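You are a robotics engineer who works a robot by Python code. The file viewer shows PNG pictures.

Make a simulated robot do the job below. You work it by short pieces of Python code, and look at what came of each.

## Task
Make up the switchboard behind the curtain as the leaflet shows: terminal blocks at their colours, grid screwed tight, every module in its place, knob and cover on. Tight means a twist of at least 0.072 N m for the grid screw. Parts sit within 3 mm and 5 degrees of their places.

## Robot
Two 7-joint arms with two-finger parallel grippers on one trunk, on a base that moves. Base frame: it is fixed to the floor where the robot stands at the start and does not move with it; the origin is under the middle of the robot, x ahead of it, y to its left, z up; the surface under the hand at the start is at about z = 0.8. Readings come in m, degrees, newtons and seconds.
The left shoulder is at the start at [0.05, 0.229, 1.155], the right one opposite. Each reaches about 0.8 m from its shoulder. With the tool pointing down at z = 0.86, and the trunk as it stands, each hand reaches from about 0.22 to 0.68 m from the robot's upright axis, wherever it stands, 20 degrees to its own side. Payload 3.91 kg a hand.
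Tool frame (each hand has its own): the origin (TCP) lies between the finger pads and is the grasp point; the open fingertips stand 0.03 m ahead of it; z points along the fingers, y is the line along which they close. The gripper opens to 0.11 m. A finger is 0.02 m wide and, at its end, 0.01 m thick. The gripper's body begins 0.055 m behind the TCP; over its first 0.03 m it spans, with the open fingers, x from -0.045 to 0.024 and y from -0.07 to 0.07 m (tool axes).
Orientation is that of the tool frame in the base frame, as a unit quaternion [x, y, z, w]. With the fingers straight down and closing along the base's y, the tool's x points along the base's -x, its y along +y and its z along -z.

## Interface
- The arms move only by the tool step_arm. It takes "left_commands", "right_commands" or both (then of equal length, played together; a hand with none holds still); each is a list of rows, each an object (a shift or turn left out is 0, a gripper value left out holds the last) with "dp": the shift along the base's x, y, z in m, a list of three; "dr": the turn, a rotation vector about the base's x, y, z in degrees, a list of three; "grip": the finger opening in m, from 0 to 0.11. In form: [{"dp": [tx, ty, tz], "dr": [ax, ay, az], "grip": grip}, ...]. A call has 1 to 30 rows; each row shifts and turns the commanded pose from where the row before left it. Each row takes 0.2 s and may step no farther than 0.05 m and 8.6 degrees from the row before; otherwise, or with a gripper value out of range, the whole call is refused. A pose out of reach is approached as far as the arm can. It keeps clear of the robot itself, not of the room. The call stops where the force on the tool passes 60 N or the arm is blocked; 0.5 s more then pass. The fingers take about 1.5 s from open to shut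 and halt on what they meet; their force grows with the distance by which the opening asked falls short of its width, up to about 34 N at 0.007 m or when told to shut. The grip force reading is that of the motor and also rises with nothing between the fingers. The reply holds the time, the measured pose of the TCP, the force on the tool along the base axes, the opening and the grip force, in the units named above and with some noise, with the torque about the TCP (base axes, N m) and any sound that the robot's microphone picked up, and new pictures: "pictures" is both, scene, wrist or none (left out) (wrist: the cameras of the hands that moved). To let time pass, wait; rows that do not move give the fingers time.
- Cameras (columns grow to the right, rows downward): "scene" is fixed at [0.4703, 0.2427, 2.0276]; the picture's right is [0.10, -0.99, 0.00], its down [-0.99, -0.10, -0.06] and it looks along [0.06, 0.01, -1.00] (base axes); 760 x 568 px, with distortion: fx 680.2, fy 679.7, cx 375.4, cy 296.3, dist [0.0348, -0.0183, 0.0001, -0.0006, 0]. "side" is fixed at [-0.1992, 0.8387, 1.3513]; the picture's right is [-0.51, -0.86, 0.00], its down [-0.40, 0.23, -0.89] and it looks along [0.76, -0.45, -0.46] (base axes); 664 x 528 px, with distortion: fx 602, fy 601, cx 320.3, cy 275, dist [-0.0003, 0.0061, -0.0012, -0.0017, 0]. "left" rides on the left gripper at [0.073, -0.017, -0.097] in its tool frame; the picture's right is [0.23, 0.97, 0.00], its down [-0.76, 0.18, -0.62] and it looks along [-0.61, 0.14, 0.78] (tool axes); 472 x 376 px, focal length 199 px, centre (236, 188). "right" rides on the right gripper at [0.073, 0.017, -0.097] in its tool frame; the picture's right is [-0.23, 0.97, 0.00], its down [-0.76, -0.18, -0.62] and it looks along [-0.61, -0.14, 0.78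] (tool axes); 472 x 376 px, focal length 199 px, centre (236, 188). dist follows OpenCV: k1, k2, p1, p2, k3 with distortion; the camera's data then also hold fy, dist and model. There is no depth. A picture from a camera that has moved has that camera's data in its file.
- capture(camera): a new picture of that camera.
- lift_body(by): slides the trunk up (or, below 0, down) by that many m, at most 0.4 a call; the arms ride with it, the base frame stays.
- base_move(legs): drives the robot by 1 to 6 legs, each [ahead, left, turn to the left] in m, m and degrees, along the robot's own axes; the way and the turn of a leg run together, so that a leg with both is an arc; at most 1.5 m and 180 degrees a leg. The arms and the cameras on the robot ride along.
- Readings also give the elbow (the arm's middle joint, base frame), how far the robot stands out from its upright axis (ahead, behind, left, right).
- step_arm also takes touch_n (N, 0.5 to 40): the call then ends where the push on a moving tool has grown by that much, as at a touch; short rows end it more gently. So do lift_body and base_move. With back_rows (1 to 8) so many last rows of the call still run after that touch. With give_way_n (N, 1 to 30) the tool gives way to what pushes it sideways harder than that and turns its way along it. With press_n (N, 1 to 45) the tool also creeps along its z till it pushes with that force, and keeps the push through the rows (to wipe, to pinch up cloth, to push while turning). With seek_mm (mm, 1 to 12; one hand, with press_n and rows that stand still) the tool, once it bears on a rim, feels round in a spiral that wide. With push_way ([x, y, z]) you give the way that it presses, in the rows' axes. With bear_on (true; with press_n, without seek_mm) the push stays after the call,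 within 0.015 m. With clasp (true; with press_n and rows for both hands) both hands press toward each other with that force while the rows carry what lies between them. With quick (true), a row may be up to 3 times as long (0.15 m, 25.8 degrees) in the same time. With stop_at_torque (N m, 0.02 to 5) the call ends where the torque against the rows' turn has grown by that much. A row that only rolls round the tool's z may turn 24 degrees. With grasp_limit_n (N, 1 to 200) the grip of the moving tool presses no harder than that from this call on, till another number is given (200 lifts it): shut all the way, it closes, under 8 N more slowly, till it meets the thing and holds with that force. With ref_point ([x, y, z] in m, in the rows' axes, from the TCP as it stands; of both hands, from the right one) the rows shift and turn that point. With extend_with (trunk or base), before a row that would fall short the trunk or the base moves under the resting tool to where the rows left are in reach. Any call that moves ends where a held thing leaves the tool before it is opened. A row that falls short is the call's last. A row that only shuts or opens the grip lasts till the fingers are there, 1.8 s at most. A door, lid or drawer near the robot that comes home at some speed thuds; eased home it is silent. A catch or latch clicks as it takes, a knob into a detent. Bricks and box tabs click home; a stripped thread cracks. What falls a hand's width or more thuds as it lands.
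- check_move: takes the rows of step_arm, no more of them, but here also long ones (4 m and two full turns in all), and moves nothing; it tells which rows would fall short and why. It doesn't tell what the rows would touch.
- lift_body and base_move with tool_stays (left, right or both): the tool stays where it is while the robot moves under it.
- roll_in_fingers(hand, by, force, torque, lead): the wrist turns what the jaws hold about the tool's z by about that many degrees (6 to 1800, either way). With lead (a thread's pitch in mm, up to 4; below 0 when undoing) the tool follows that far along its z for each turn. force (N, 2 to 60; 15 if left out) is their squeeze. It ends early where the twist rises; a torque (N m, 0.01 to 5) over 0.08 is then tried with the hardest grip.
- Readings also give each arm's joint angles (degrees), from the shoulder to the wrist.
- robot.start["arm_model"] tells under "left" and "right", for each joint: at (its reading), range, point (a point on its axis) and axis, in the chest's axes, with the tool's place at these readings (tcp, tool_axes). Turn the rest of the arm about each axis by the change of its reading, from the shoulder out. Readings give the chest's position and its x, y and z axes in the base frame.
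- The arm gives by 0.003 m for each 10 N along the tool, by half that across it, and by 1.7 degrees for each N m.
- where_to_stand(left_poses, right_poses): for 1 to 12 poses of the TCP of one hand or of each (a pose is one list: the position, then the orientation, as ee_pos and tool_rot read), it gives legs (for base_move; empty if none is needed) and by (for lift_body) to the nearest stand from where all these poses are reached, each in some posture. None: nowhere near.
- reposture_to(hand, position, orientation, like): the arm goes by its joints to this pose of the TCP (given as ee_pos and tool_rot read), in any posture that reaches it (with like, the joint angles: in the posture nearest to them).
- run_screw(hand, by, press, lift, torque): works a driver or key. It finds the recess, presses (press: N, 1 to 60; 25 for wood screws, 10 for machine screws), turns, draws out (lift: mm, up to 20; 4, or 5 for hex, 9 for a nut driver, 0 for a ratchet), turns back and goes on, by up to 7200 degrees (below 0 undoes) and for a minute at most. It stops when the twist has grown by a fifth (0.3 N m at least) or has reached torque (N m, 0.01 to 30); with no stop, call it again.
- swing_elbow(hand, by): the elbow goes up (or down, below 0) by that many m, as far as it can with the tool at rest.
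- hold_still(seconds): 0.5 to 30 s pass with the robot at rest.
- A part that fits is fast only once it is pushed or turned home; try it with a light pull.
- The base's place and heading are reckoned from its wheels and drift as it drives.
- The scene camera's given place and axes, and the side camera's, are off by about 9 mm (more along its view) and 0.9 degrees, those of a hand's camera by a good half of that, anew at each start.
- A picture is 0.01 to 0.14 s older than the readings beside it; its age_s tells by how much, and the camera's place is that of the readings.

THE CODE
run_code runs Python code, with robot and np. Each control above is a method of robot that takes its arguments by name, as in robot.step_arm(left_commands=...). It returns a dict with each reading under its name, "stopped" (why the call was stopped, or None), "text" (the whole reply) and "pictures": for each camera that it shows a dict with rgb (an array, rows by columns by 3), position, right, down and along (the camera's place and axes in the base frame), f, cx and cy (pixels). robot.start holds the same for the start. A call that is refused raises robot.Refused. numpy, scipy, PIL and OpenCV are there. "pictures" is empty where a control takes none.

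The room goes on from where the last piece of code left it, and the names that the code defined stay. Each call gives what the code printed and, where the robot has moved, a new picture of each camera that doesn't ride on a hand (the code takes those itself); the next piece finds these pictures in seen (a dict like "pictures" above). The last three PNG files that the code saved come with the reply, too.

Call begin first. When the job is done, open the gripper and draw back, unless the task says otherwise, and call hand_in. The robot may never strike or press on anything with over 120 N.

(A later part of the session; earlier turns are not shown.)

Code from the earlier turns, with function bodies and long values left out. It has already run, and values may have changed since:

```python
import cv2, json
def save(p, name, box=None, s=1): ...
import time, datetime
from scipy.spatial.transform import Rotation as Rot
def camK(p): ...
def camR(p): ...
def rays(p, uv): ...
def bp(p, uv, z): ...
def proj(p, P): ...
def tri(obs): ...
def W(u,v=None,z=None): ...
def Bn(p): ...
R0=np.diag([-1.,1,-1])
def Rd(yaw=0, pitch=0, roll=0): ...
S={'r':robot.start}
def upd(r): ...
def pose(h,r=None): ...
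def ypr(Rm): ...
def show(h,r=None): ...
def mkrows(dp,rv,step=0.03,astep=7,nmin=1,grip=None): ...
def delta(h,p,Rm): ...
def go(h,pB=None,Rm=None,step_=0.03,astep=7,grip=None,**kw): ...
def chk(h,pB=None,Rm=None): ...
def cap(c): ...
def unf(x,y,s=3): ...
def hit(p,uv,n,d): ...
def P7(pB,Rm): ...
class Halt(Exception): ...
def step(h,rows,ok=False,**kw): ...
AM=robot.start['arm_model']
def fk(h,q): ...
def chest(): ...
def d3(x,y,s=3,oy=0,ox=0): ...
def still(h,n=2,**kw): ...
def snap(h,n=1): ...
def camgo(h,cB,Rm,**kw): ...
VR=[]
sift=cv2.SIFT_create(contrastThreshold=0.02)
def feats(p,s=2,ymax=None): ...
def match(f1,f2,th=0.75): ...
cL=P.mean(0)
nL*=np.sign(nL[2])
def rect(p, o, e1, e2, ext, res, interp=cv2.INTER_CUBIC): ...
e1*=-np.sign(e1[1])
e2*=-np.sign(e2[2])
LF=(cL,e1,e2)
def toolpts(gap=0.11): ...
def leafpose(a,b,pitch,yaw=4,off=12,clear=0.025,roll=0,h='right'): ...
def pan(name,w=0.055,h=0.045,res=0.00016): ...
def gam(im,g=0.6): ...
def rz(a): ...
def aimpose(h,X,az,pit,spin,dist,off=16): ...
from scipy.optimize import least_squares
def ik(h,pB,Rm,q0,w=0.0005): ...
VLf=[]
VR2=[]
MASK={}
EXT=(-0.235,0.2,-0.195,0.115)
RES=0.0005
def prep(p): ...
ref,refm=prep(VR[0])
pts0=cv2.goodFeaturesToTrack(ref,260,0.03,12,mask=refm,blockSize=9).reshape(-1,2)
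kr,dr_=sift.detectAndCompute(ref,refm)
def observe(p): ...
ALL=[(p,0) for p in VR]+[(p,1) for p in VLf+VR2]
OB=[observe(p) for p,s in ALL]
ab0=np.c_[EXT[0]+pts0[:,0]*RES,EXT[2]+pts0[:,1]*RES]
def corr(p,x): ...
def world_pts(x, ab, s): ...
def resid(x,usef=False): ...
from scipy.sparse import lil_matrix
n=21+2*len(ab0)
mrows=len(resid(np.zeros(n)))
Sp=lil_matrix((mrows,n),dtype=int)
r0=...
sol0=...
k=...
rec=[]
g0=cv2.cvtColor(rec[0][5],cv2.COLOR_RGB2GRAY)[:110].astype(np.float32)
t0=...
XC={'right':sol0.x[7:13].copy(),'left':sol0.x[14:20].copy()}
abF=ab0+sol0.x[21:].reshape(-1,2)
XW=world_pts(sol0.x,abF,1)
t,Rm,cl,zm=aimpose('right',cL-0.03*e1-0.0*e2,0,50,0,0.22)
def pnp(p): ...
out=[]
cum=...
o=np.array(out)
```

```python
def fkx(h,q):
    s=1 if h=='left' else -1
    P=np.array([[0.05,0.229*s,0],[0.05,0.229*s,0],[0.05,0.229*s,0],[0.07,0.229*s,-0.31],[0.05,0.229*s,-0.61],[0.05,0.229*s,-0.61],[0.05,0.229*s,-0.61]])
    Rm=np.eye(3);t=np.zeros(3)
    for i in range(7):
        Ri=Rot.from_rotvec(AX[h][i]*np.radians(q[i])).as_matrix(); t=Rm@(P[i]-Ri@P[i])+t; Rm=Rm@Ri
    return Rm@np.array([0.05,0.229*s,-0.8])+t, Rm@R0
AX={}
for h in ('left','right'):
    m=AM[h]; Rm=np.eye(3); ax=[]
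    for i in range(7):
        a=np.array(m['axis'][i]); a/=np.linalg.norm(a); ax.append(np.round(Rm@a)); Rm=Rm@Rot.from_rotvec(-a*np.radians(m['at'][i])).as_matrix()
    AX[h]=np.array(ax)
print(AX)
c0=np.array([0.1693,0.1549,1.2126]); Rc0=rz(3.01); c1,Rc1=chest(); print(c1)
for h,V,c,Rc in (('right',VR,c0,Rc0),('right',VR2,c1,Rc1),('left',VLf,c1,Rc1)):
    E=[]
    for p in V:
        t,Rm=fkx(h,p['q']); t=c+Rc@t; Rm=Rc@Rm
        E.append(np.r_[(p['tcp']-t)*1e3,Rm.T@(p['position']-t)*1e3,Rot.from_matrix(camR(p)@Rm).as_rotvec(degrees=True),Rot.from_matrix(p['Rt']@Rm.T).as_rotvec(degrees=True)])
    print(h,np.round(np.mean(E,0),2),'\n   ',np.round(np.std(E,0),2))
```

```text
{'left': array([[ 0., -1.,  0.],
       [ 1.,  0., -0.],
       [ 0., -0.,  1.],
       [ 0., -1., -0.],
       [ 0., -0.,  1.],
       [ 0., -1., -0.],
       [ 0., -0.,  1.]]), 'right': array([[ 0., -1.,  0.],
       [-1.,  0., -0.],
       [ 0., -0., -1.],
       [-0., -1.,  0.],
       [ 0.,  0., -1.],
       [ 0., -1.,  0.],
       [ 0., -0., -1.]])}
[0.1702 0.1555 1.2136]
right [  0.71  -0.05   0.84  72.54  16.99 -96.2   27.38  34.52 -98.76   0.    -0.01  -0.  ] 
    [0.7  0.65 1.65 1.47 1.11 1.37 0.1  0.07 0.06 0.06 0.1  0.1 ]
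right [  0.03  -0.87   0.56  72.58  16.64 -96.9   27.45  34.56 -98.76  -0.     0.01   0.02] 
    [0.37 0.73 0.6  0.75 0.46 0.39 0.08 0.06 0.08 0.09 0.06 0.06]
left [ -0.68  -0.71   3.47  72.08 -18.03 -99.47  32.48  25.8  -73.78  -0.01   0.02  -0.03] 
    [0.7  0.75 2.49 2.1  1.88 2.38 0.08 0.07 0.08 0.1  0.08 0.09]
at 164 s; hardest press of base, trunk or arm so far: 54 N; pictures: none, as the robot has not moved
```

```python
CAMT={'right':np.array([0.0727,0.0170,-0.0967]),'left':np.array([0.0727,-0.0170,-0.0967])}
CAMR={'right':Rot.from_rotvec([27.39,34.53,-98.76],degrees=True).as_matrix(),'left':Rot.from_rotvec([32.48,25.8,-73.78],degrees=True).as_matrix()}
CH=[]
def chest():
    r=S['r']; c=np.array(r['chest position']); Rc=np.array(r['chest axes']).T
    if len(CH)>=3:
        A=np.array(CH[-40:]); m=A.mean(0); k=np.abs(A[:,2]-c[2])<0.0015
        c=c.copy()
        if np.linalg.norm(m[:2]-c[:2])<0.002: c[:2]=m[:2]
        c[2]=A[k,2][-10:].mean()
    return c,Rc
def est(h):
    r=S['r']; p,Rm=pose(h); c,Rc=chest(); t,Rf=fkx(h,r[h+'_joint angles'])
    Rq=Rot.from_matrix(np.array([Rm,Rc@Rf])).mean().as_matrix()
    return 0.4*p+0.6*(c+Rc@t),Rq
CMD={}
def resetcmd(h):
    p,Rm=est(h); CMD[h]={'p':p,'R':Rm,'b':[np.zeros(6)]}
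def cmdpose(h):
    c=CMD[h]; b=np.mean(c['b'][-30:],0); return c['p']+b[:3],Rot.from_rotvec(b[3:]).as_matrix()@c['R']
def track(h,rows):
    c=CMD[h]
    for x in rows:
        c['p']=c['p']+np.array(x.get('dp',[0,0,0])); c['R']=Rot.from_rotvec(x.get('dr',[0,0,0]),degrees=True).as_matrix()@c['R']
    p,Rm=est(h); b=np.r_[p-c['p'],Rot.from_matrix(Rm@c['R'].T).as_rotvec()]
    m=np.mean(c['b'],0)
    if np.linalg.norm(b[:3]-m[:3])>0.005 or np.linalg.norm(b[3:]-m[3:])>0.03:
        print('  (tracking reset',h,np.round((b-m)[:3]*1e3,1),np.round(np.degrees((b-m)[3:]),1),')'); resetcmd(h)
    elif any(np.abs(x.get('dp',[0])).sum()+np.abs(x.get('dr',[0])).sum()>0 for x in rows) and np.linalg.norm(S['r'][h+'_contact_force'])<3.5: c['b'].append(b)
def upd(r):
    S['r']=r; CH.append(r['chest position']); return r
KNOWN=set(robot.start.keys())|{'hardest press of base, trunk or arm so far','stops so far'}
def extra(r):
    for l in r['text'].split('\n'):
        k=l.split(':')[0]
        if k in KNOWN or 'joints allow' in k or k.startswith('pictures'): continue
        print('   >>',l)
def step(h,rows,ok=False,**kw):
    r=None
    for i in range(0,len(rows),30):
        r=upd(robot.step_arm(**{h+'_commands':rows[i:i+30]},**kw)); extra(r)
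        if r['stopped'] or any(k in kw for k in ('press_n','give_way_n','ref_point')): resetcmd(h)
        else: track(h,rows[i:i+30])
        if r['stopped']:
            if ok: return r
            show(h); raise Halt(r['stopped'])
    return r
def delta(h,p,Rm):
    p0,Rc=cmdpose(h)
    dp=np.zeros(3) if p is None else np.array(p)-p0
    rv=np.zeros(3) if Rm is None else Rot.from_matrix(Rm@Rc.T).as_rotvec(degrees=True)
    return dp,rv
def show(h,r=None):
    r=S['r']; p,Rm=est(h)
    print(h,'B',Bn(p),'ypr',np.round(ypr(Rm),1),'gap',r[h+'_finger_gap'],'gf',r[h+'_gripper_force'],'F',np.round(Bn(r[h+'_contact_force']),1),'T',np.round(Bn(r[h+'_wrist_torque']),2),'elb',np.round(Bn(r[h+'_elbow']),2),'q',np.round(r[h+'_joint angles']).astype(int).tolist(),'ch',r['chest position'][2])
def snap(h,n=2):
    ps=[cap(h) for i in range(n)]
    p=dict(ps[0]); p['rgb']=np.mean([q['rgb'] for q in ps],0).round().astype(np.uint8)
    t,Rm=est(h); Rt=CAMR[h].T@camR(p); Rt=Rot.from_matrix(np.array([Rt.T,Rm])).mean([0.6,0.4]).as_matrix()
    t=0.7*t+0.3*(np.array(p['position'])-Rt@CAMT[h])
    p['h']=h; p['tcp'],p['Rt']=t,Rt; p['gap']=S['r'][h+'_finger_gap']; p['q']=S['r'][h+'_joint angles']; p['cmd']=cmdpose(h)
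    p['position']=t+Rt@CAMT[h]; p['right'],p['down'],p['along']=CAMR[h]@Rt.T
    p['raw']=dict(position=p['position'].copy(),right=p['right'].copy(),down=p['down'].copy(),along=p['along'].copy())
    return corr(p,XC[h])
def safego(h,pB=None,Rm=None,**kw):
    c=chk(h,pB,Rm)
    if 'every row' not in c: raise Halt('unreachable: '+c)
    return go(h,pB,Rm,**kw)
for h in ('left','right'): resetcmd(h)
safego('right',[0.62,-0.15,1.03],Rd(0,15))
VB=[]
for pB,Rm in [([0.57,-0.23,0.97],Rd(0,0)),([0.57,-0.16,0.96],Rd(-45,0)),([0.57,-0.16,0.96],Rd(-90,0)),([0.57,-0.26,0.96],Rd(-90,0)),([0.59,-0.24,0.97],Rd(-135,0)),([0.59,-0.24,0.97],Rd(-180,0)),([0.57,-0.24,0.96],Rd(-225,0)),([0.57,-0.27,0.96],Rd(-270,0)),([0.57,-0.18,0.96],Rd(-270,0))]:
    safego('right',pB,Rm); still('right'); show('right'); VB.append(snap('right',3))
ims=[p['rgb'][:240] for p in VB]
save(np.vstack([np.hstack(ims[i:i+3]) for i in range(0,len(ims),3)]),'a.png')
```

```text
>> left_mean force: [0.13, 0.13, 0.02]
   >> right_mean force: [-0.17, 0.19, -0.07]
right B [ 0.5712 -0.2302  0.9699] ypr [-0.  -0.1  0.1] gap 0.1101 gf 0.1 F [-0.6  0.5  0.3] T [ 0.04 -0.01 -0.02] elb [ 0.31 -0.39  1.18] q [82, 41, -90, 98, -96, 86, -145] ch 1.2136
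   >> left_mean force: [-0.03, -0.02, 0.25]
   >> right_mean force: [0.1, -0.14, -0.06]
right B [ 0.5697 -0.1596  0.9603] ypr [-44.9   0.2  -0.2] gap 0.1101 gf 0.2 F [-0.7 -0.1  0.7] T [-0.01 -0.01  0.  ] elb [ 0.35 -0.36  1.17] q [80, 33, -89, 102, -99, 88, -89] ch 1.2136
   >> left_mean force: [0.22, -0.25, -0.23]
   >> right_mean force: [0.21, -0.23, 0.12]
right B [ 0.5707 -0.1594  0.9609] ypr [-90.1   0.2  -0.1] gap 0.1101 gf 0.2 F [ 0.3  0.4 -0.5] T [ 0.    0.01 -0.01] elb [ 0.35 -0.36  1.16] q [78, 33, -87, 101, -100, 89, -44] ch 1.2165
   >> left_mean force: [0.06, -0.18, -0.12]
   >> right_mean force: [0.32, 0.04, 0.14]
right B [ 0.5701 -0.2606  0.9606] ypr [-90.1   0.3  -0.1] gap 0.1101 gf 0.1 F [0.4 0.2 0.2] T [ 0.03 -0.01  0.03] elb [ 0.3  -0.39  1.17] q [78, 44, -86, 96, -99, 87, -60] ch 1.2165
   >> left_mean force: [0.12, 0.01, 0.28]
   >> right_mean force: [-0.13, 0.11, -0.36]
right B [ 0.5894 -0.2386  0.9712] ypr [-134.5    0.2   -0.2] gap 0.1101 gf 0.1 F [ 0.5 -0.2 -0.9] T [ 0.02  0.01 -0.01] elb [ 0.32 -0.38  1.17] q [78, 38, -83, 92, -99, 90, -14] ch 1.2165
   >> left_mean force: [0.25, -0.14, 0.22]
   >> right_mean force: [0.12, 0.18, -0.06]
right B [ 0.5894 -0.2381  0.9709] ypr [-179.7   -0.     0.3] gap 0.1101 gf 0.1 F [ 0.1 -0.2 -0.4] T [-0.01 -0.04 -0.01] elb [ 0.33 -0.38  1.16] q [77, 38, -82, 93, -100, 90, 31] ch 1.2155
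   >> left_mean force: [-0.3, 0.14, -0.17]
   >> right_mean force: [0.12, 0.2, 0.24]
right B [ 0.5689 -0.2391  0.9612] ypr [135.2  -0.1   0.3] gap 0.1101 gf 0.0 F [-0.2  0.4  0.6] T [-0.01  0.01  0.03] elb [ 0.31 -0.38  1.15] q [74, 41, -80, 98, -102, 91, 78] ch 1.2155
   >> left_mean force: [0.06, -0.19, -0.05]
   >> right_mean force: [-0.12, 0.13, -0.01]
right B [ 0.5696 -0.2692  0.9608] ypr [90.1 -0.   0.2] gap 0.1101 gf 0.2 F [-0.2 -0.6  0.2] T [-0.03  0.02  0.02] elb [ 0.29 -0.39  1.14] q [72, 44, -76, 95, -103, 92, 117] ch 1.2155
   >> left_mean force: [-0.06, 0.05, -0.01]
   >> right_mean force: [0.29, -0.31, -0.36]
right B [ 0.5709 -0.1788  0.9602] ypr [90.2 -0.   0.2] gap 0.1101 gf 0.1 F [ 1.1  0.6 -0.2] T [-0.02  0.03  0.01] elb [ 0.33 -0.36  1.14] q [72, 35, -79, 100, -104, 94, 131] ch 1.2155
at 184 s; hardest press of base, trunk or arm so far: 54 N; pictures: scene, side, a.png
```

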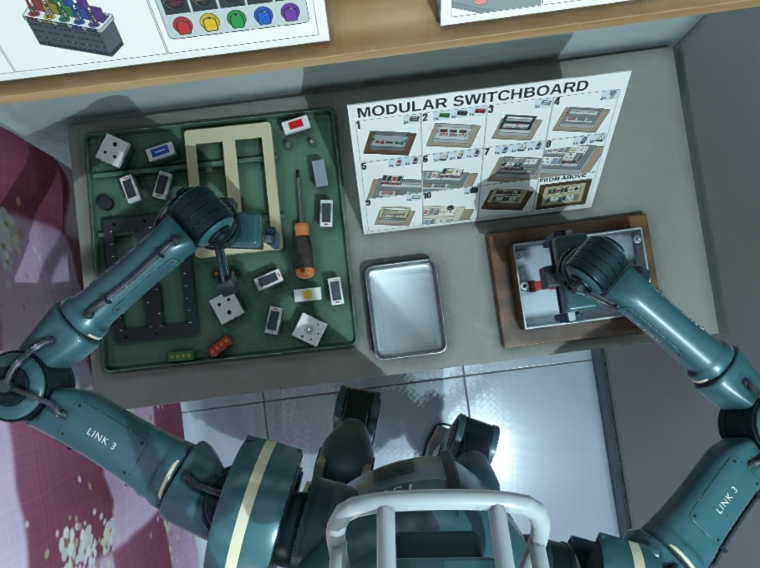

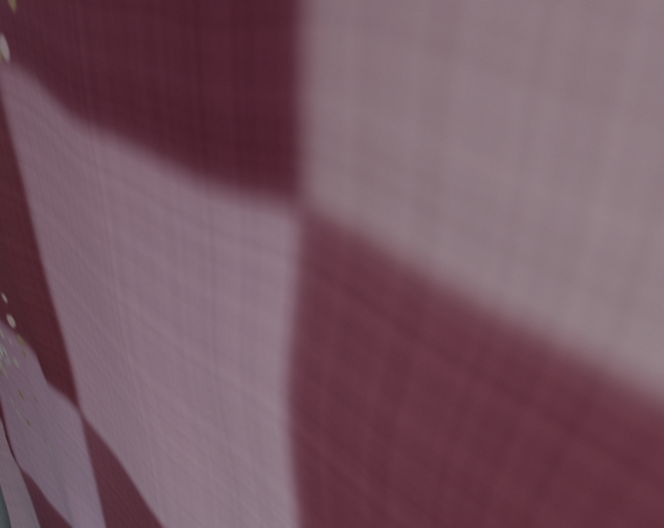

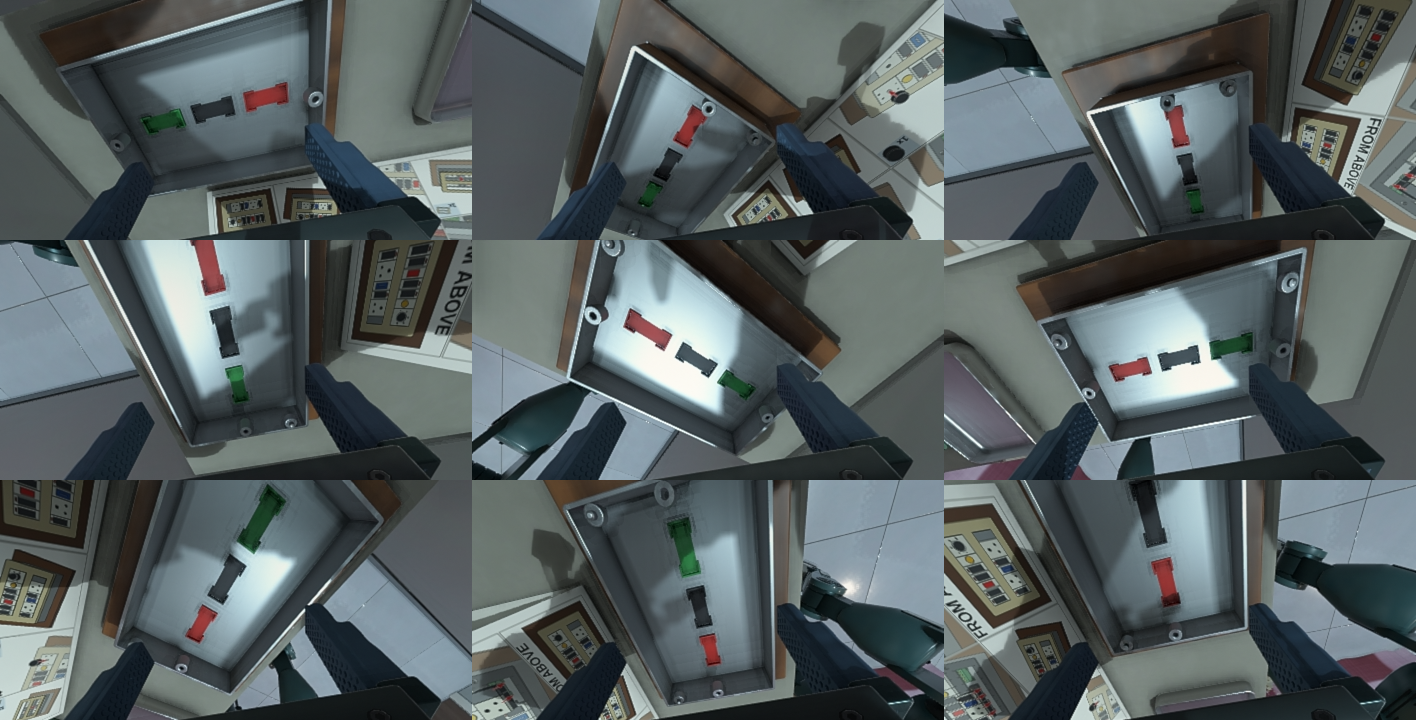

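```python
KNOWN|={'left_mean force','right_mean force'}
def top(p,z,c,hu,hv,res,yaw=0,grid=0,gain=None):
    a=np.radians(yaw); eu=np.array([np.cos(a),np.sin(a),0]); ev=np.array([-np.sin(a),np.cos(a),0])
    im=rect(p,np.array([c[0],c[1],z]),-ev,-eu,(-hv,hv+res/2,-hu,hu+res/2),res)
    if gain: im=gam(im,gain)
    if grid:
        im=im.copy()
        for k in np.arange(-int(hv/grid),int(hv/grid)+1):
            x=int(round((hv+k*grid)/res)); im[::4,x]=(255,255,0) if k else (0,255,255)
        for k in np.arange(-int(hu/grid),int(hu/grid)+1):
            y=int(round((hu+k*grid)/res)); im[y,::4]=(255,255,0) if k else (0,255,255)
    return im
def tile(ims,n):
    ims=list(ims); H=max(i.shape[0] for i in ims); Wd=max(i.shape[1] for i in ims)
    ims=[np.pad(i,((0,H-i.shape[0]+2),(0,Wd-i.shape[1]+2),(0,0))) for i in ims]
    while len(ims)%n: ims.append(ims[0]*0)
    return np.vstack([np.hstack(ims[i:i+n]) for i in range(0,len(ims),n)])
save(tile([top(p,0.86,(0.57,-0.24),0.09,0.13,0.0005,grid=0.05) for p in VB],3),'a.png')
save(VB[7],'b.png',(80,0,340,230),5)
```

```text
at 184 s; hardest press of base, trunk or arm so far: 54 N; pictures: a.png, b.png
```

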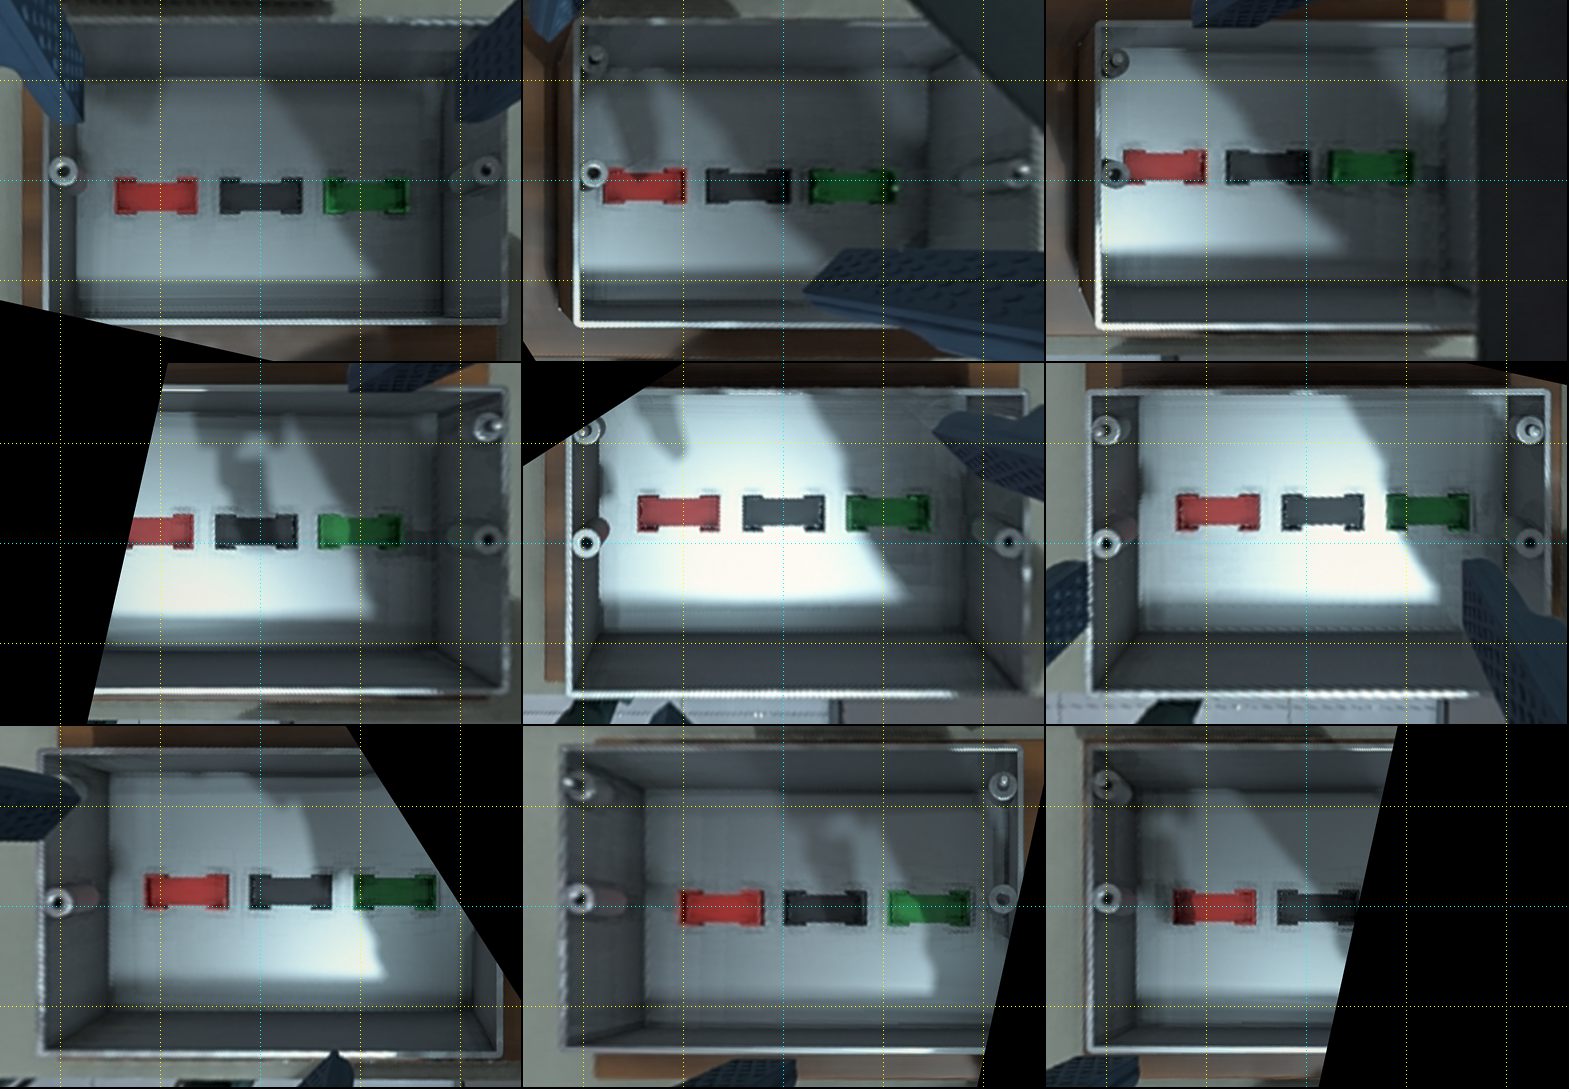

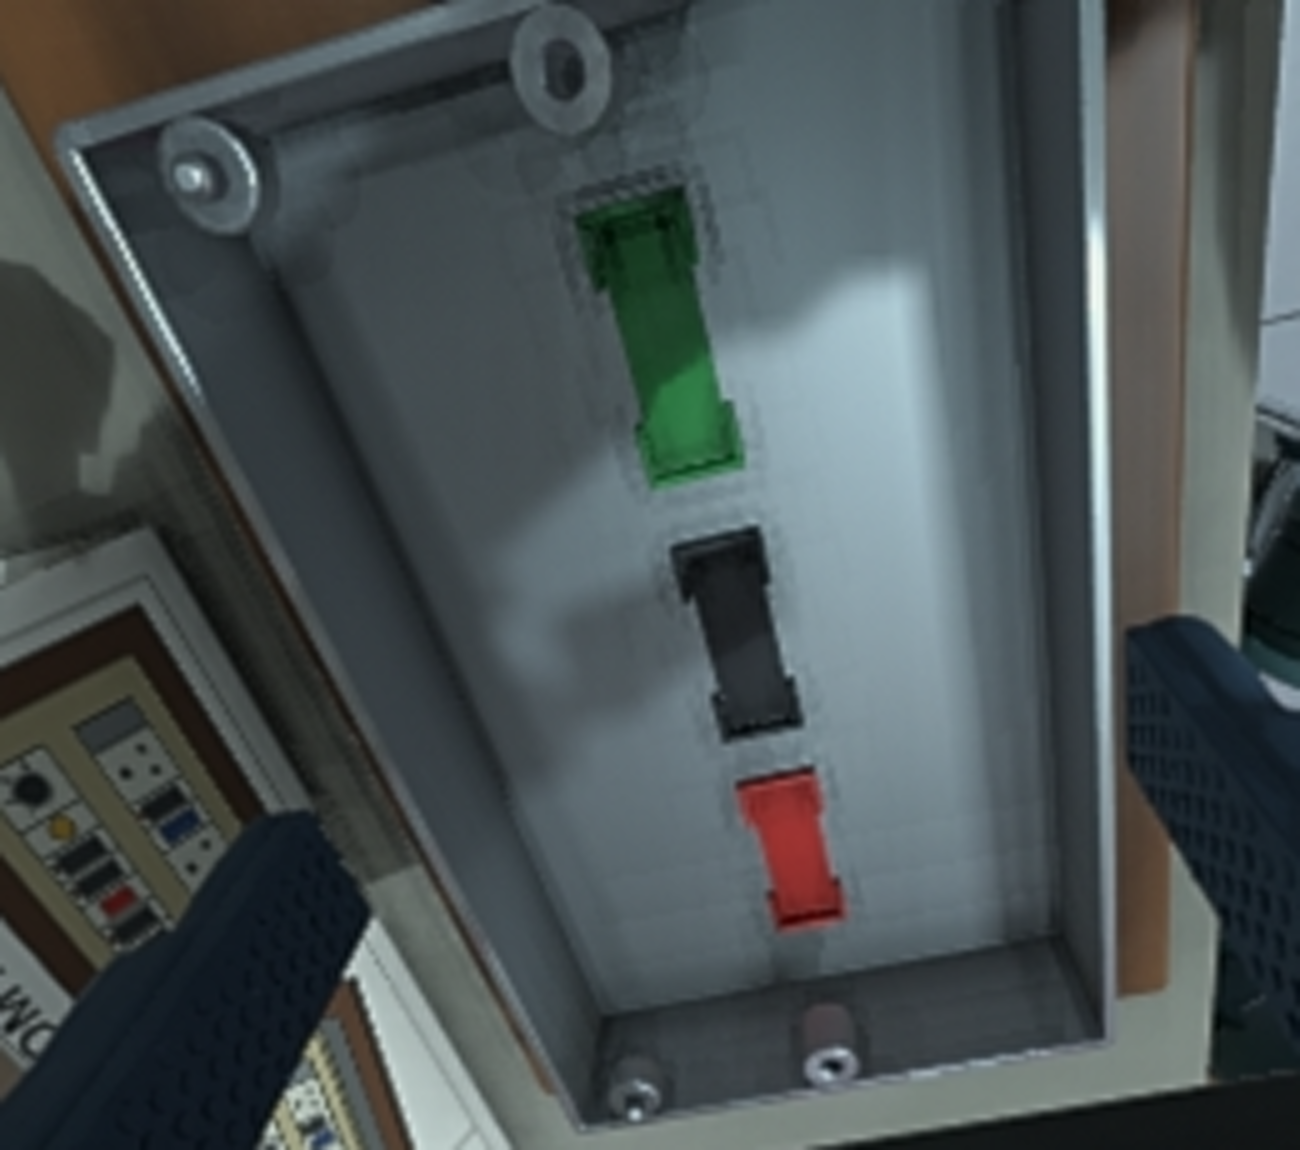

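```python
def px2B(x,y,c,hu,hv,res,yaw=0):
    a=np.radians(yaw); eu=np.array([np.cos(a),np.sin(a)]); ev=np.array([-np.sin(a),np.cos(a)])
    return np.array(c[:2])+(hu-y*res)*eu+(hv-x*res)*ev
def vis(p,XB,marg=4):
    uv=proj(p,W(XB)); x,y=int(uv[0]),int(uv[1])
    if not(marg<x<472-marg and marg<y<376-marg): return False
    return MASK[p['h']][y,x]>0
def ringfit(p,XB,r_list,res=0.0001,search=0.004,hw=0.013):
    # centre that maximises radial gradient energy at the given radii
    im=top(p,XB[2],XB,hw,hw,res); g=cv2.GaussianBlur(np.log(cv2.cvtColor(im,cv2.COLOR_RGB2GRAY).astype(np.float32)+15),(0,0),2)
    gx=cv2.Sobel(g,cv2.CV_32F,1,0);gy=cv2.Sobel(g,cv2.CV_32F,0,1); sc_=np.zeros_like(g)
    n=g.shape[0]
    for r,sg in r_list:
        for a in np.linspace(0,2*np.pi,48,endpoint=False):
            c,s=np.cos(a),np.sin(a); d=gx*c+gy*s; d=np.sqrt(np.abs(d)) if sg==0 else np.sign(d*sg)*np.sqrt(np.abs(d))
            M=np.float32([[1,0,-c*r/res],[0,1,-s*r/res]]); sc_+=cv2.warpAffine(d,M,(n,n))
    k=int(search/res); m=n//2; sub=sc_[m-k:m+k+1,m-k:m+k+1]; y,x=np.unravel_index(sub.argmax(),sub.shape); x+=m-k;y+=m-k
    q=px2B(x,y,XB,hw,hw,res); v=im.copy()
    for r,sg in r_list: cv2.circle(v,(int(x),int(y)),int(r/res),(255,255,0),1)
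    return np.r_[q,XB[2]],v
def padfit(p,XB,col,res=0.0002):
    im=top(p,XB[2],XB,0.02,0.033,res); f=im.astype(float)+8
    if col=='r': m=f[...,0]/(f[...,1]+f[...,2])*2>1.5
    elif col=='g': m=f[...,1]/(f[...,0]+f[...,2])*2>1.35
    m=cv2.morphologyEx(m.astype(np.uint8),cv2.MORPH_CLOSE,np.ones((7,7),np.uint8))
    cs=max(cv2.findContours(m,cv2.RETR_EXTERNAL,cv2.CHAIN_APPROX_NONE)[0],key=cv2.contourArea); M=cv2.moments(cs)
    x,y=M['m10']/M['m00'],M['m01']/M['m00']; v=im.copy(); cv2.drawContours(v,[cs],-1,(255,255,0),1)
    return np.r_[px2B(x,y,XB,0.02,0.033,res),XB[2]],v,M['m00']*res*res*1e6
FB={'bL':np.array([0.5725,-0.1405,0.862]),'bR':np.array([0.5725,-0.3515,0.862]),'red':np.array([0.5725,-0.182,0.82]),'green':np.array([0.5725,-0.31,0.82])}
OBB={k:[] for k in FB}; vs=[]
for k in ('bL','bR'):
    for i,p in enumerate(VB):
        if not vis(p,FB[k],10): vs.append(np.zeros((10,10,3),np.uint8)); continue
        q,v=ringfit(p,FB[k],[(0.0068,-1),(0.0027,1)]); vs.append(cv2.resize(gam(v),None,fx=0.65,fy=0.65)); OBB[k].append((i,proj(p,W(q)))); print(k,i,q)
v2=[]
for k,c in (('red','r'),('green','g')):
    for i,p in enumerate(VB):
        if not(vis(p,FB[k]+[0,0.027,0]) and vis(p,FB[k]-[0,0.027,0])): continue
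        q,v,A=padfit(p,FB[k],c); v2.append(v); print(k,i,q,round(A)); OBB[k].append((i,proj(p,W(q))))
save(tile(vs,9),'a.png'); save(tile(v2,4),'b.png')
```

```text
bL 0 [ 0.5738 -0.1423  0.862 ]
bL 1 [ 0.5731 -0.1445  0.862 ]
bL 2 [ 0.574  -0.1444  0.862 ]
bL 4 [ 0.5709 -0.1422  0.862 ]
bL 5 [ 0.5708 -0.1414  0.862 ]
bL 6 [ 0.5722 -0.141   0.862 ]
bL 7 [ 0.5733 -0.1408  0.862 ]
bL 8 [ 0.5736 -0.142   0.862 ]
bR 0 [ 0.5742 -0.3515  0.862 ]
bR 1 [ 0.5725 -0.354   0.862 ]
bR 3 [ 0.5719 -0.3523  0.862 ]
bR 4 [ 0.5713 -0.3512  0.862 ]
bR 5 [ 0.5711 -0.3508  0.862 ]
red 0 [ 0.5732 -0.1839  0.82  ] 904
red 1 [ 0.5728 -0.1869  0.82  ] 863
red 2 [ 0.5734 -0.1863  0.82  ] 778
red 4 [ 0.5726 -0.1826  0.82  ] 737
red 5 [ 0.5723 -0.1827  0.82  ] 808
red 6 [ 0.5727 -0.1829  0.82  ] 887
red 7 [ 0.5736 -0.1828  0.82  ] 935
red 8 [ 0.5737 -0.1839  0.82  ] 872
green 0 [ 0.5733 -0.31    0.82  ] 998
green 1 [ 0.5727 -0.3116  0.82  ] 997
green 2 [ 0.5728 -0.3094  0.82  ] 1003
green 3 [ 0.5723 -0.3101  0.82  ] 941
green 4 [ 0.5722 -0.3097  0.82  ] 915
green 5 [ 0.5724 -0.3097  0.82  ] 879
green 6 [ 0.5725 -0.3089  0.82  ] 891
green 7 [ 0.5733 -0.3078  0.82  ] 910
at 184 s; hardest press of base, trunk or arm so far: 54 N; pictures: a.png, b.png
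```

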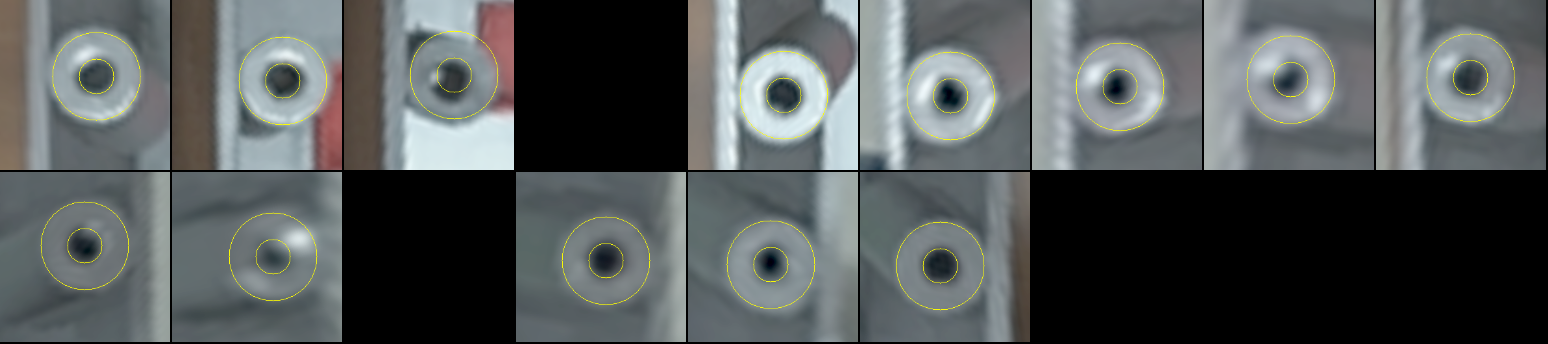

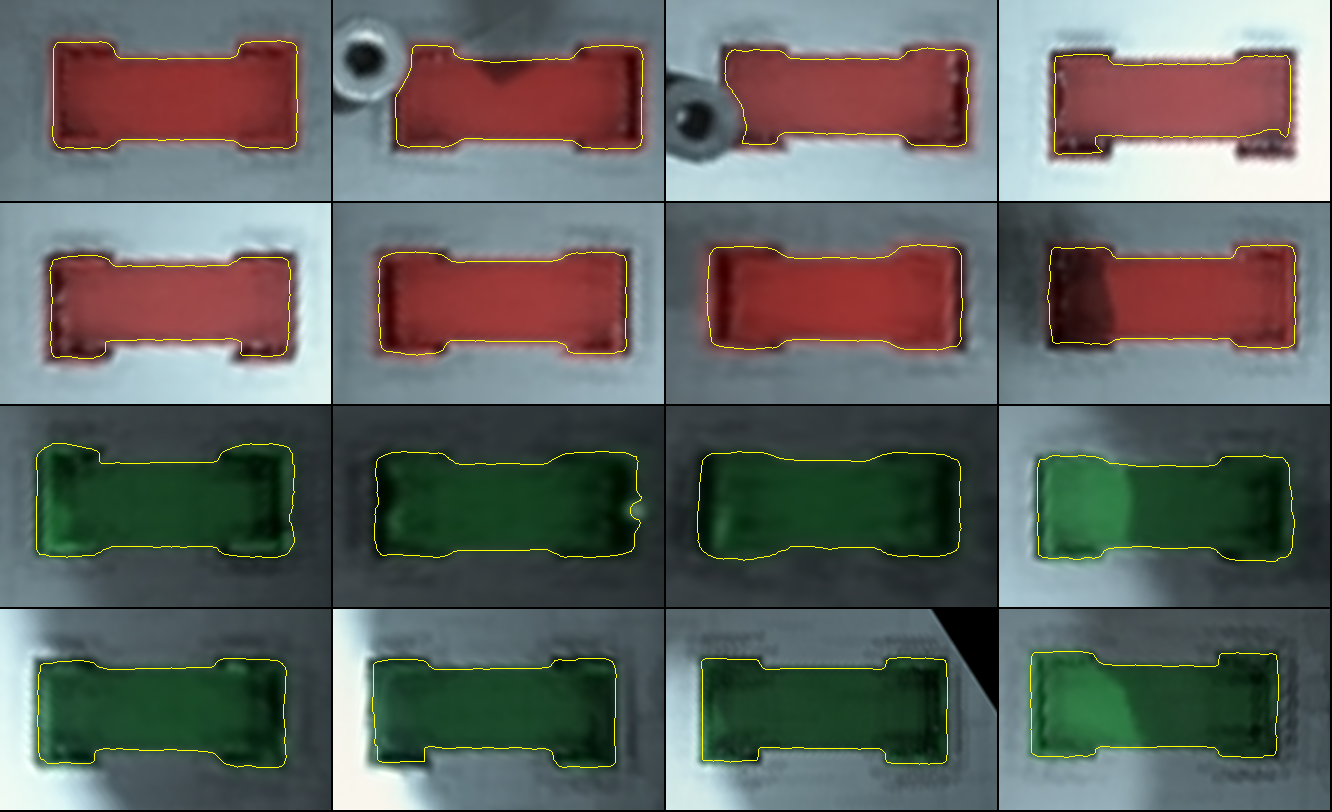

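```python
OBB['red']=[o for o in OBB['red'] if o[0] not in (1,2)]
def rawp(p):
    q=dict(p); q.update(p.get('raw',{})); return q
def oldraw(p):
    # blend the two noisy position readings of the early views
    q=dict(p); Rt=camR(p).T@CAMR[p['h']]; q['position']=0.5*(np.array(p['position'])+p['tcp']+Rt@CAMT[p['h']]); return q
AV=[oldraw(p) for p,s in ALL]+[rawp(p) for p in VB]; NA=len(ALL); NV=len(AV); keys=list(FB)
iab=21; iv=iab+2*len(ab0); ifb=iv+6*NV; n=ifb+3*len(keys)
def resid2(x):
    ab=ab0+x[iab:iv].reshape(-1,2); out=[]; dv=x[iv:ifb].reshape(-1,6); cams=[]
    for j,p in enumerate(AV):
        xc=x[7:13] if p['h']=='right' else x[14:20]
        cams.append(corr(p,xc+dv[j]))
    for j,(ix,uv) in enumerate(OB):
        out.append((proj(cams[j],world_pts(x,ab[ix],ALL[j][1]))-uv).ravel()/0.4)
    for m,k in enumerate(keys):
        X=W(FB[k]+x[ifb+3*m:ifb+3*m+3])
        for i,uv in OBB[k]: out.append((proj(cams[NA+i],X)-uv)/(0.2 if k[0]=='b' else 0.4))
    out.append((dv/np.r_[[0.0006]*3,[np.radians(0.07)]*3]).ravel()); out.append(x[iab:iv]*10)
    return np.concatenate(out)
x0=np.zeros(n); x0[:iv]=sol0.x
Sp=lil_matrix((len(resid2(x0)),n),dtype=int); r0=0
for j,(ix,uv) in enumerate(OB):
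    Sp[r0:r0+2*len(ix),:21]=1; Sp[r0:r0+2*len(ix),iv+6*j:iv+6*j+6]=1
    for a,i in enumerate(ix): Sp[r0+2*a:r0+2*a+2,iab+2*i:iab+2*i+2]=1
    r0+=2*len(ix)
r1=r0
for m,k in enumerate(keys):
    for i,uv in OBB[k]:
        Sp[r0:r0+2,7:13]=1; Sp[r0:r0+2,iv+6*(NA+i):iv+6*(NA+i)+6]=1; Sp[r0:r0+2,ifb+3*m:ifb+3*m+3]=1; r0+=2
r2=r0
for i in range(6*NV): Sp[r0+i,iv+i]=1
r0+=6*NV
for i in range(iv-iab): Sp[r0+i,iab+i]=1
from scipy.optimize._numdiff import approx_derivative, group_columns
import scipy.sparse as sps
grp=group_columns(Sp); x=x0.copy()
for it in range(5):
    f=resid2(x); J=approx_derivative(resid2,x,method='2-point',abs_step=1e-7,sparsity=(Sp,grp),f0=f)
    w=1/np.sqrt(1+(f/2)**2); w[r2:]=1; Hs=(J.T@sps.diags(w)@J).toarray()+np.eye(n)*1e-3
    x=x-np.linalg.solve(Hs,J.T@(w*f))
f=resid2(x); C=np.sqrt(np.diag(np.linalg.inv(Hs)))
print('leaf',f[:r1].std()*0.4,'box',f[r1:r2].std(),'views',np.round(x[iv:ifb].reshape(-1,6).std(0)*[1e3,1e3,1e3,57,57,57],2))
print('R',x[7:10]*1e3,np.degrees(x[10:13]),C[7:10]*1e3,np.degrees(C[10:13])); print('L',x[14:17]*1e3,np.degrees(x[17:20]),C[14:17]*1e3,np.degrees(C[17:20])); print(x[:7])
for m,k in enumerate(keys): print(k,FB[k]+x[ifb+3*m:ifb+3*m+3],C[ifb+3*m:ifb+3*m+3]*1e3)
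print(np.round(x[iv:ifb].reshape(-1,6)[NA:]*[1e3,1e3,1e3,57,57,57],2))
solx=x.copy()
```

```text
leaf 0.1203779580381214 box 0.6198376000958118 views [0.42 0.33 0.37 0.03 0.04 0.05]
R [7.2928 1.7826 6.8663] [-0.0072 -0.9228 -0.3104] [0.1637 0.286  0.4697] [0.0261 0.0321 0.0463]
L [ 5.4295  3.9473 -4.3888] [-0.0385  0.3379  0.196 ] [0.2477 0.3273 0.5187] [0.0344 0.0405 0.0515]
[ 0.001  -0.0031 -0.0007 -0.0004 -0.0003 -0.0024 -0.0002]
bL [ 0.5731 -0.1435  0.8654] [0.2455 0.3309 0.7334]
bR [ 0.5725 -0.3491  0.8655] [0.2951 0.5848 0.8421]
red [ 0.5734 -0.1834  0.821 ] [0.3068 0.374  1.0689]
green [ 0.5727 -0.3089  0.8221] [0.3003 0.4227 0.9909]
[[-0.14  0.05  0.26  0.01  0.02 -0.04]
 [ 0.35  0.1   0.35  0.   -0.06  0.04]
 [-1.1   0.38 -0.18  0.03  0.02  0.04]
 [ 0.19 -0.25  0.02 -0.01 -0.01  0.  ]
 [ 0.24 -0.12  0.1   0.01  0.   -0.05]
 [-0.19 -0.32  0.29 -0.01  0.02 -0.03]
 [-0.22  0.09 -0.11  0.    0.01  0.01]
 [ 0.04  0.09 -0.76  0.   -0.   -0.  ]
 [ 0.12  0.23  0.22  0.02 -0.01 -0.  ]]
at 184 s; hardest press of base, trunk or arm so far: 54 N; pictures: none, as the robot has not moved
```

```python
XC={'right':solx[7:13].copy(),'left':solx[14:20].copy()}
abF=ab0+solx[iab:iv].reshape(-1,2); XW=world_pts(solx,abF,1)
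for m,k in enumerate(keys): FB[k]=FB[k]+solx[ifb+3*m:ifb+3*m+3]
VB=[corr(rawp(p),XC['right']+solx[iv:ifb].reshape(-1,6)[NA+i]) for i,p in enumerate(VB)]
BOXC=np.array([0.5729,-0.2463]); BOXY=-0.17
VT=[]
for pB,Rm in [([0.62,0.27,0.93],Rd(-10,0)),([0.62,0.27,0.93],Rd(-80,0)),([0.60,0.40,0.93],Rd(-60,0)),([0.60,0.42,0.93],Rd(10,0)),([0.62,0.48,0.93],Rd(70,0)),([0.76,0.47,0.94],Rd(70,0)),([0.80,0.48,0.94],Rd(10,0)),([0.80,0.37,0.94],Rd(-10,0)),([0.81,0.26,0.94],Rd(-10,0)),([0.80,0.26,0.94],Rd(-70,0))]:
    safego('left',pB,Rm); still('left'); show('left'); VT.append(snap('left',3))
ims=[p['rgb'][:240] for p in VT]
save(tile(ims,3),'a.png')
```

```text
left B [0.6211 0.269  0.9321] ypr [-9.8  0.3  0.1] gap 0.1099 gf 0.1 F [-0.1 -0.2  0.5] T [-0.02  0.   -0.02] elb [0.52 0.55 1.17] q [57, 76, -74, 128, 74, -82, 65] ch 1.2155
left B [0.6188 0.2687 0.9295] ypr [-79.9  -0.1   0. ] gap 0.1099 gf 0.0 F [-0.3 -0.4 -0.1] T [ 0.02 -0.   -0.01] elb [0.52 0.55 1.17] q [60, 76, -78, 128, 74, -81, -5] ch 1.2164
left B [0.5999 0.3976 0.9303] ypr [-60.1   0.    0.1] gap 0.1099 gf 0.1 F [ 0.6 -0.2 -0.3] T [0.   0.01 0.01] elb [0.42 0.6  1.24] q [56, 102, -82, 129, 79, -67, -8] ch 1.2142
left B [0.5988 0.4199 0.9288] ypr [9.9 0.1 0.1] gap 0.1099 gf 0.0 F [ 0.5 -0.5 -1. ] T [ 0.02  0.03 -0.01] elb [0.4  0.61 1.25] q [60, 105, -86, 128, 80, -65, 58] ch 1.2176
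left B [0.6193 0.4803 0.9297] ypr [70.1 -0.2 -0.1] gap 0.1099 gf 0.0 F [ 1.1 -0.8 -0.1] T [-0.01  0.    0.01] elb [0.39 0.61 1.26] q [59, 109, -86, 118, 86, -63, 103] ch 1.2151
left B [0.76   0.4676 0.9395] ypr [70.1  0.   0.2] gap 0.1099 gf 0.1 F [0.  0.6 0.2] T [-0.02  0.    0.01] elb [0.49 0.57 1.2 ] q [62, 86, -76, 89, 88, -77, 96] ch 1.2151
left B [0.7989 0.4792 0.9392] ypr [ 9.9  0.2 -0.1] gap 0.1099 gf 0.0 F [ 0.6 -0.4 -0.2] T [-0.02  0.01 -0.01] elb [0.52 0.55 1.19] q [64, 79, -74, 76, 88, -79, 29] ch 1.2182
left B [0.7985 0.3707 0.9402] ypr [-9.7  0.   0.1] gap 0.1099 gf 0.0 F [-0.3 -0.4 -0.3] T [0.   0.01 0.  ] elb [0.55 0.53 1.18] q [67, 71, -76, 85, 83, -82, 26] ch 1.2209
left B [0.8079 0.26   0.9404] ypr [-10.1   0.    0.1] gap 0.1099 gf 0.0 F [-0.3  0.5 -0.4] T [ 0.05 -0.    0.  ] elb [0.59 0.47 1.15] q [69, 56, -74, 83, 79, -87, 37] ch 1.2157
left B [0.7999 0.2595 0.9398] ypr [-70.    0.1   0.1] gap 0.1099 gf 0.0 F [-0.8 -0.1  0. ] T [0.02 0.01 0.02] elb [0.59 0.47 1.16] q [70, 58, -77, 86, 80, -85, -21] ch 1.213
at 208 s; hardest press of base, trunk or arm so far: 54 N; pictures: scene, side, a.png
```

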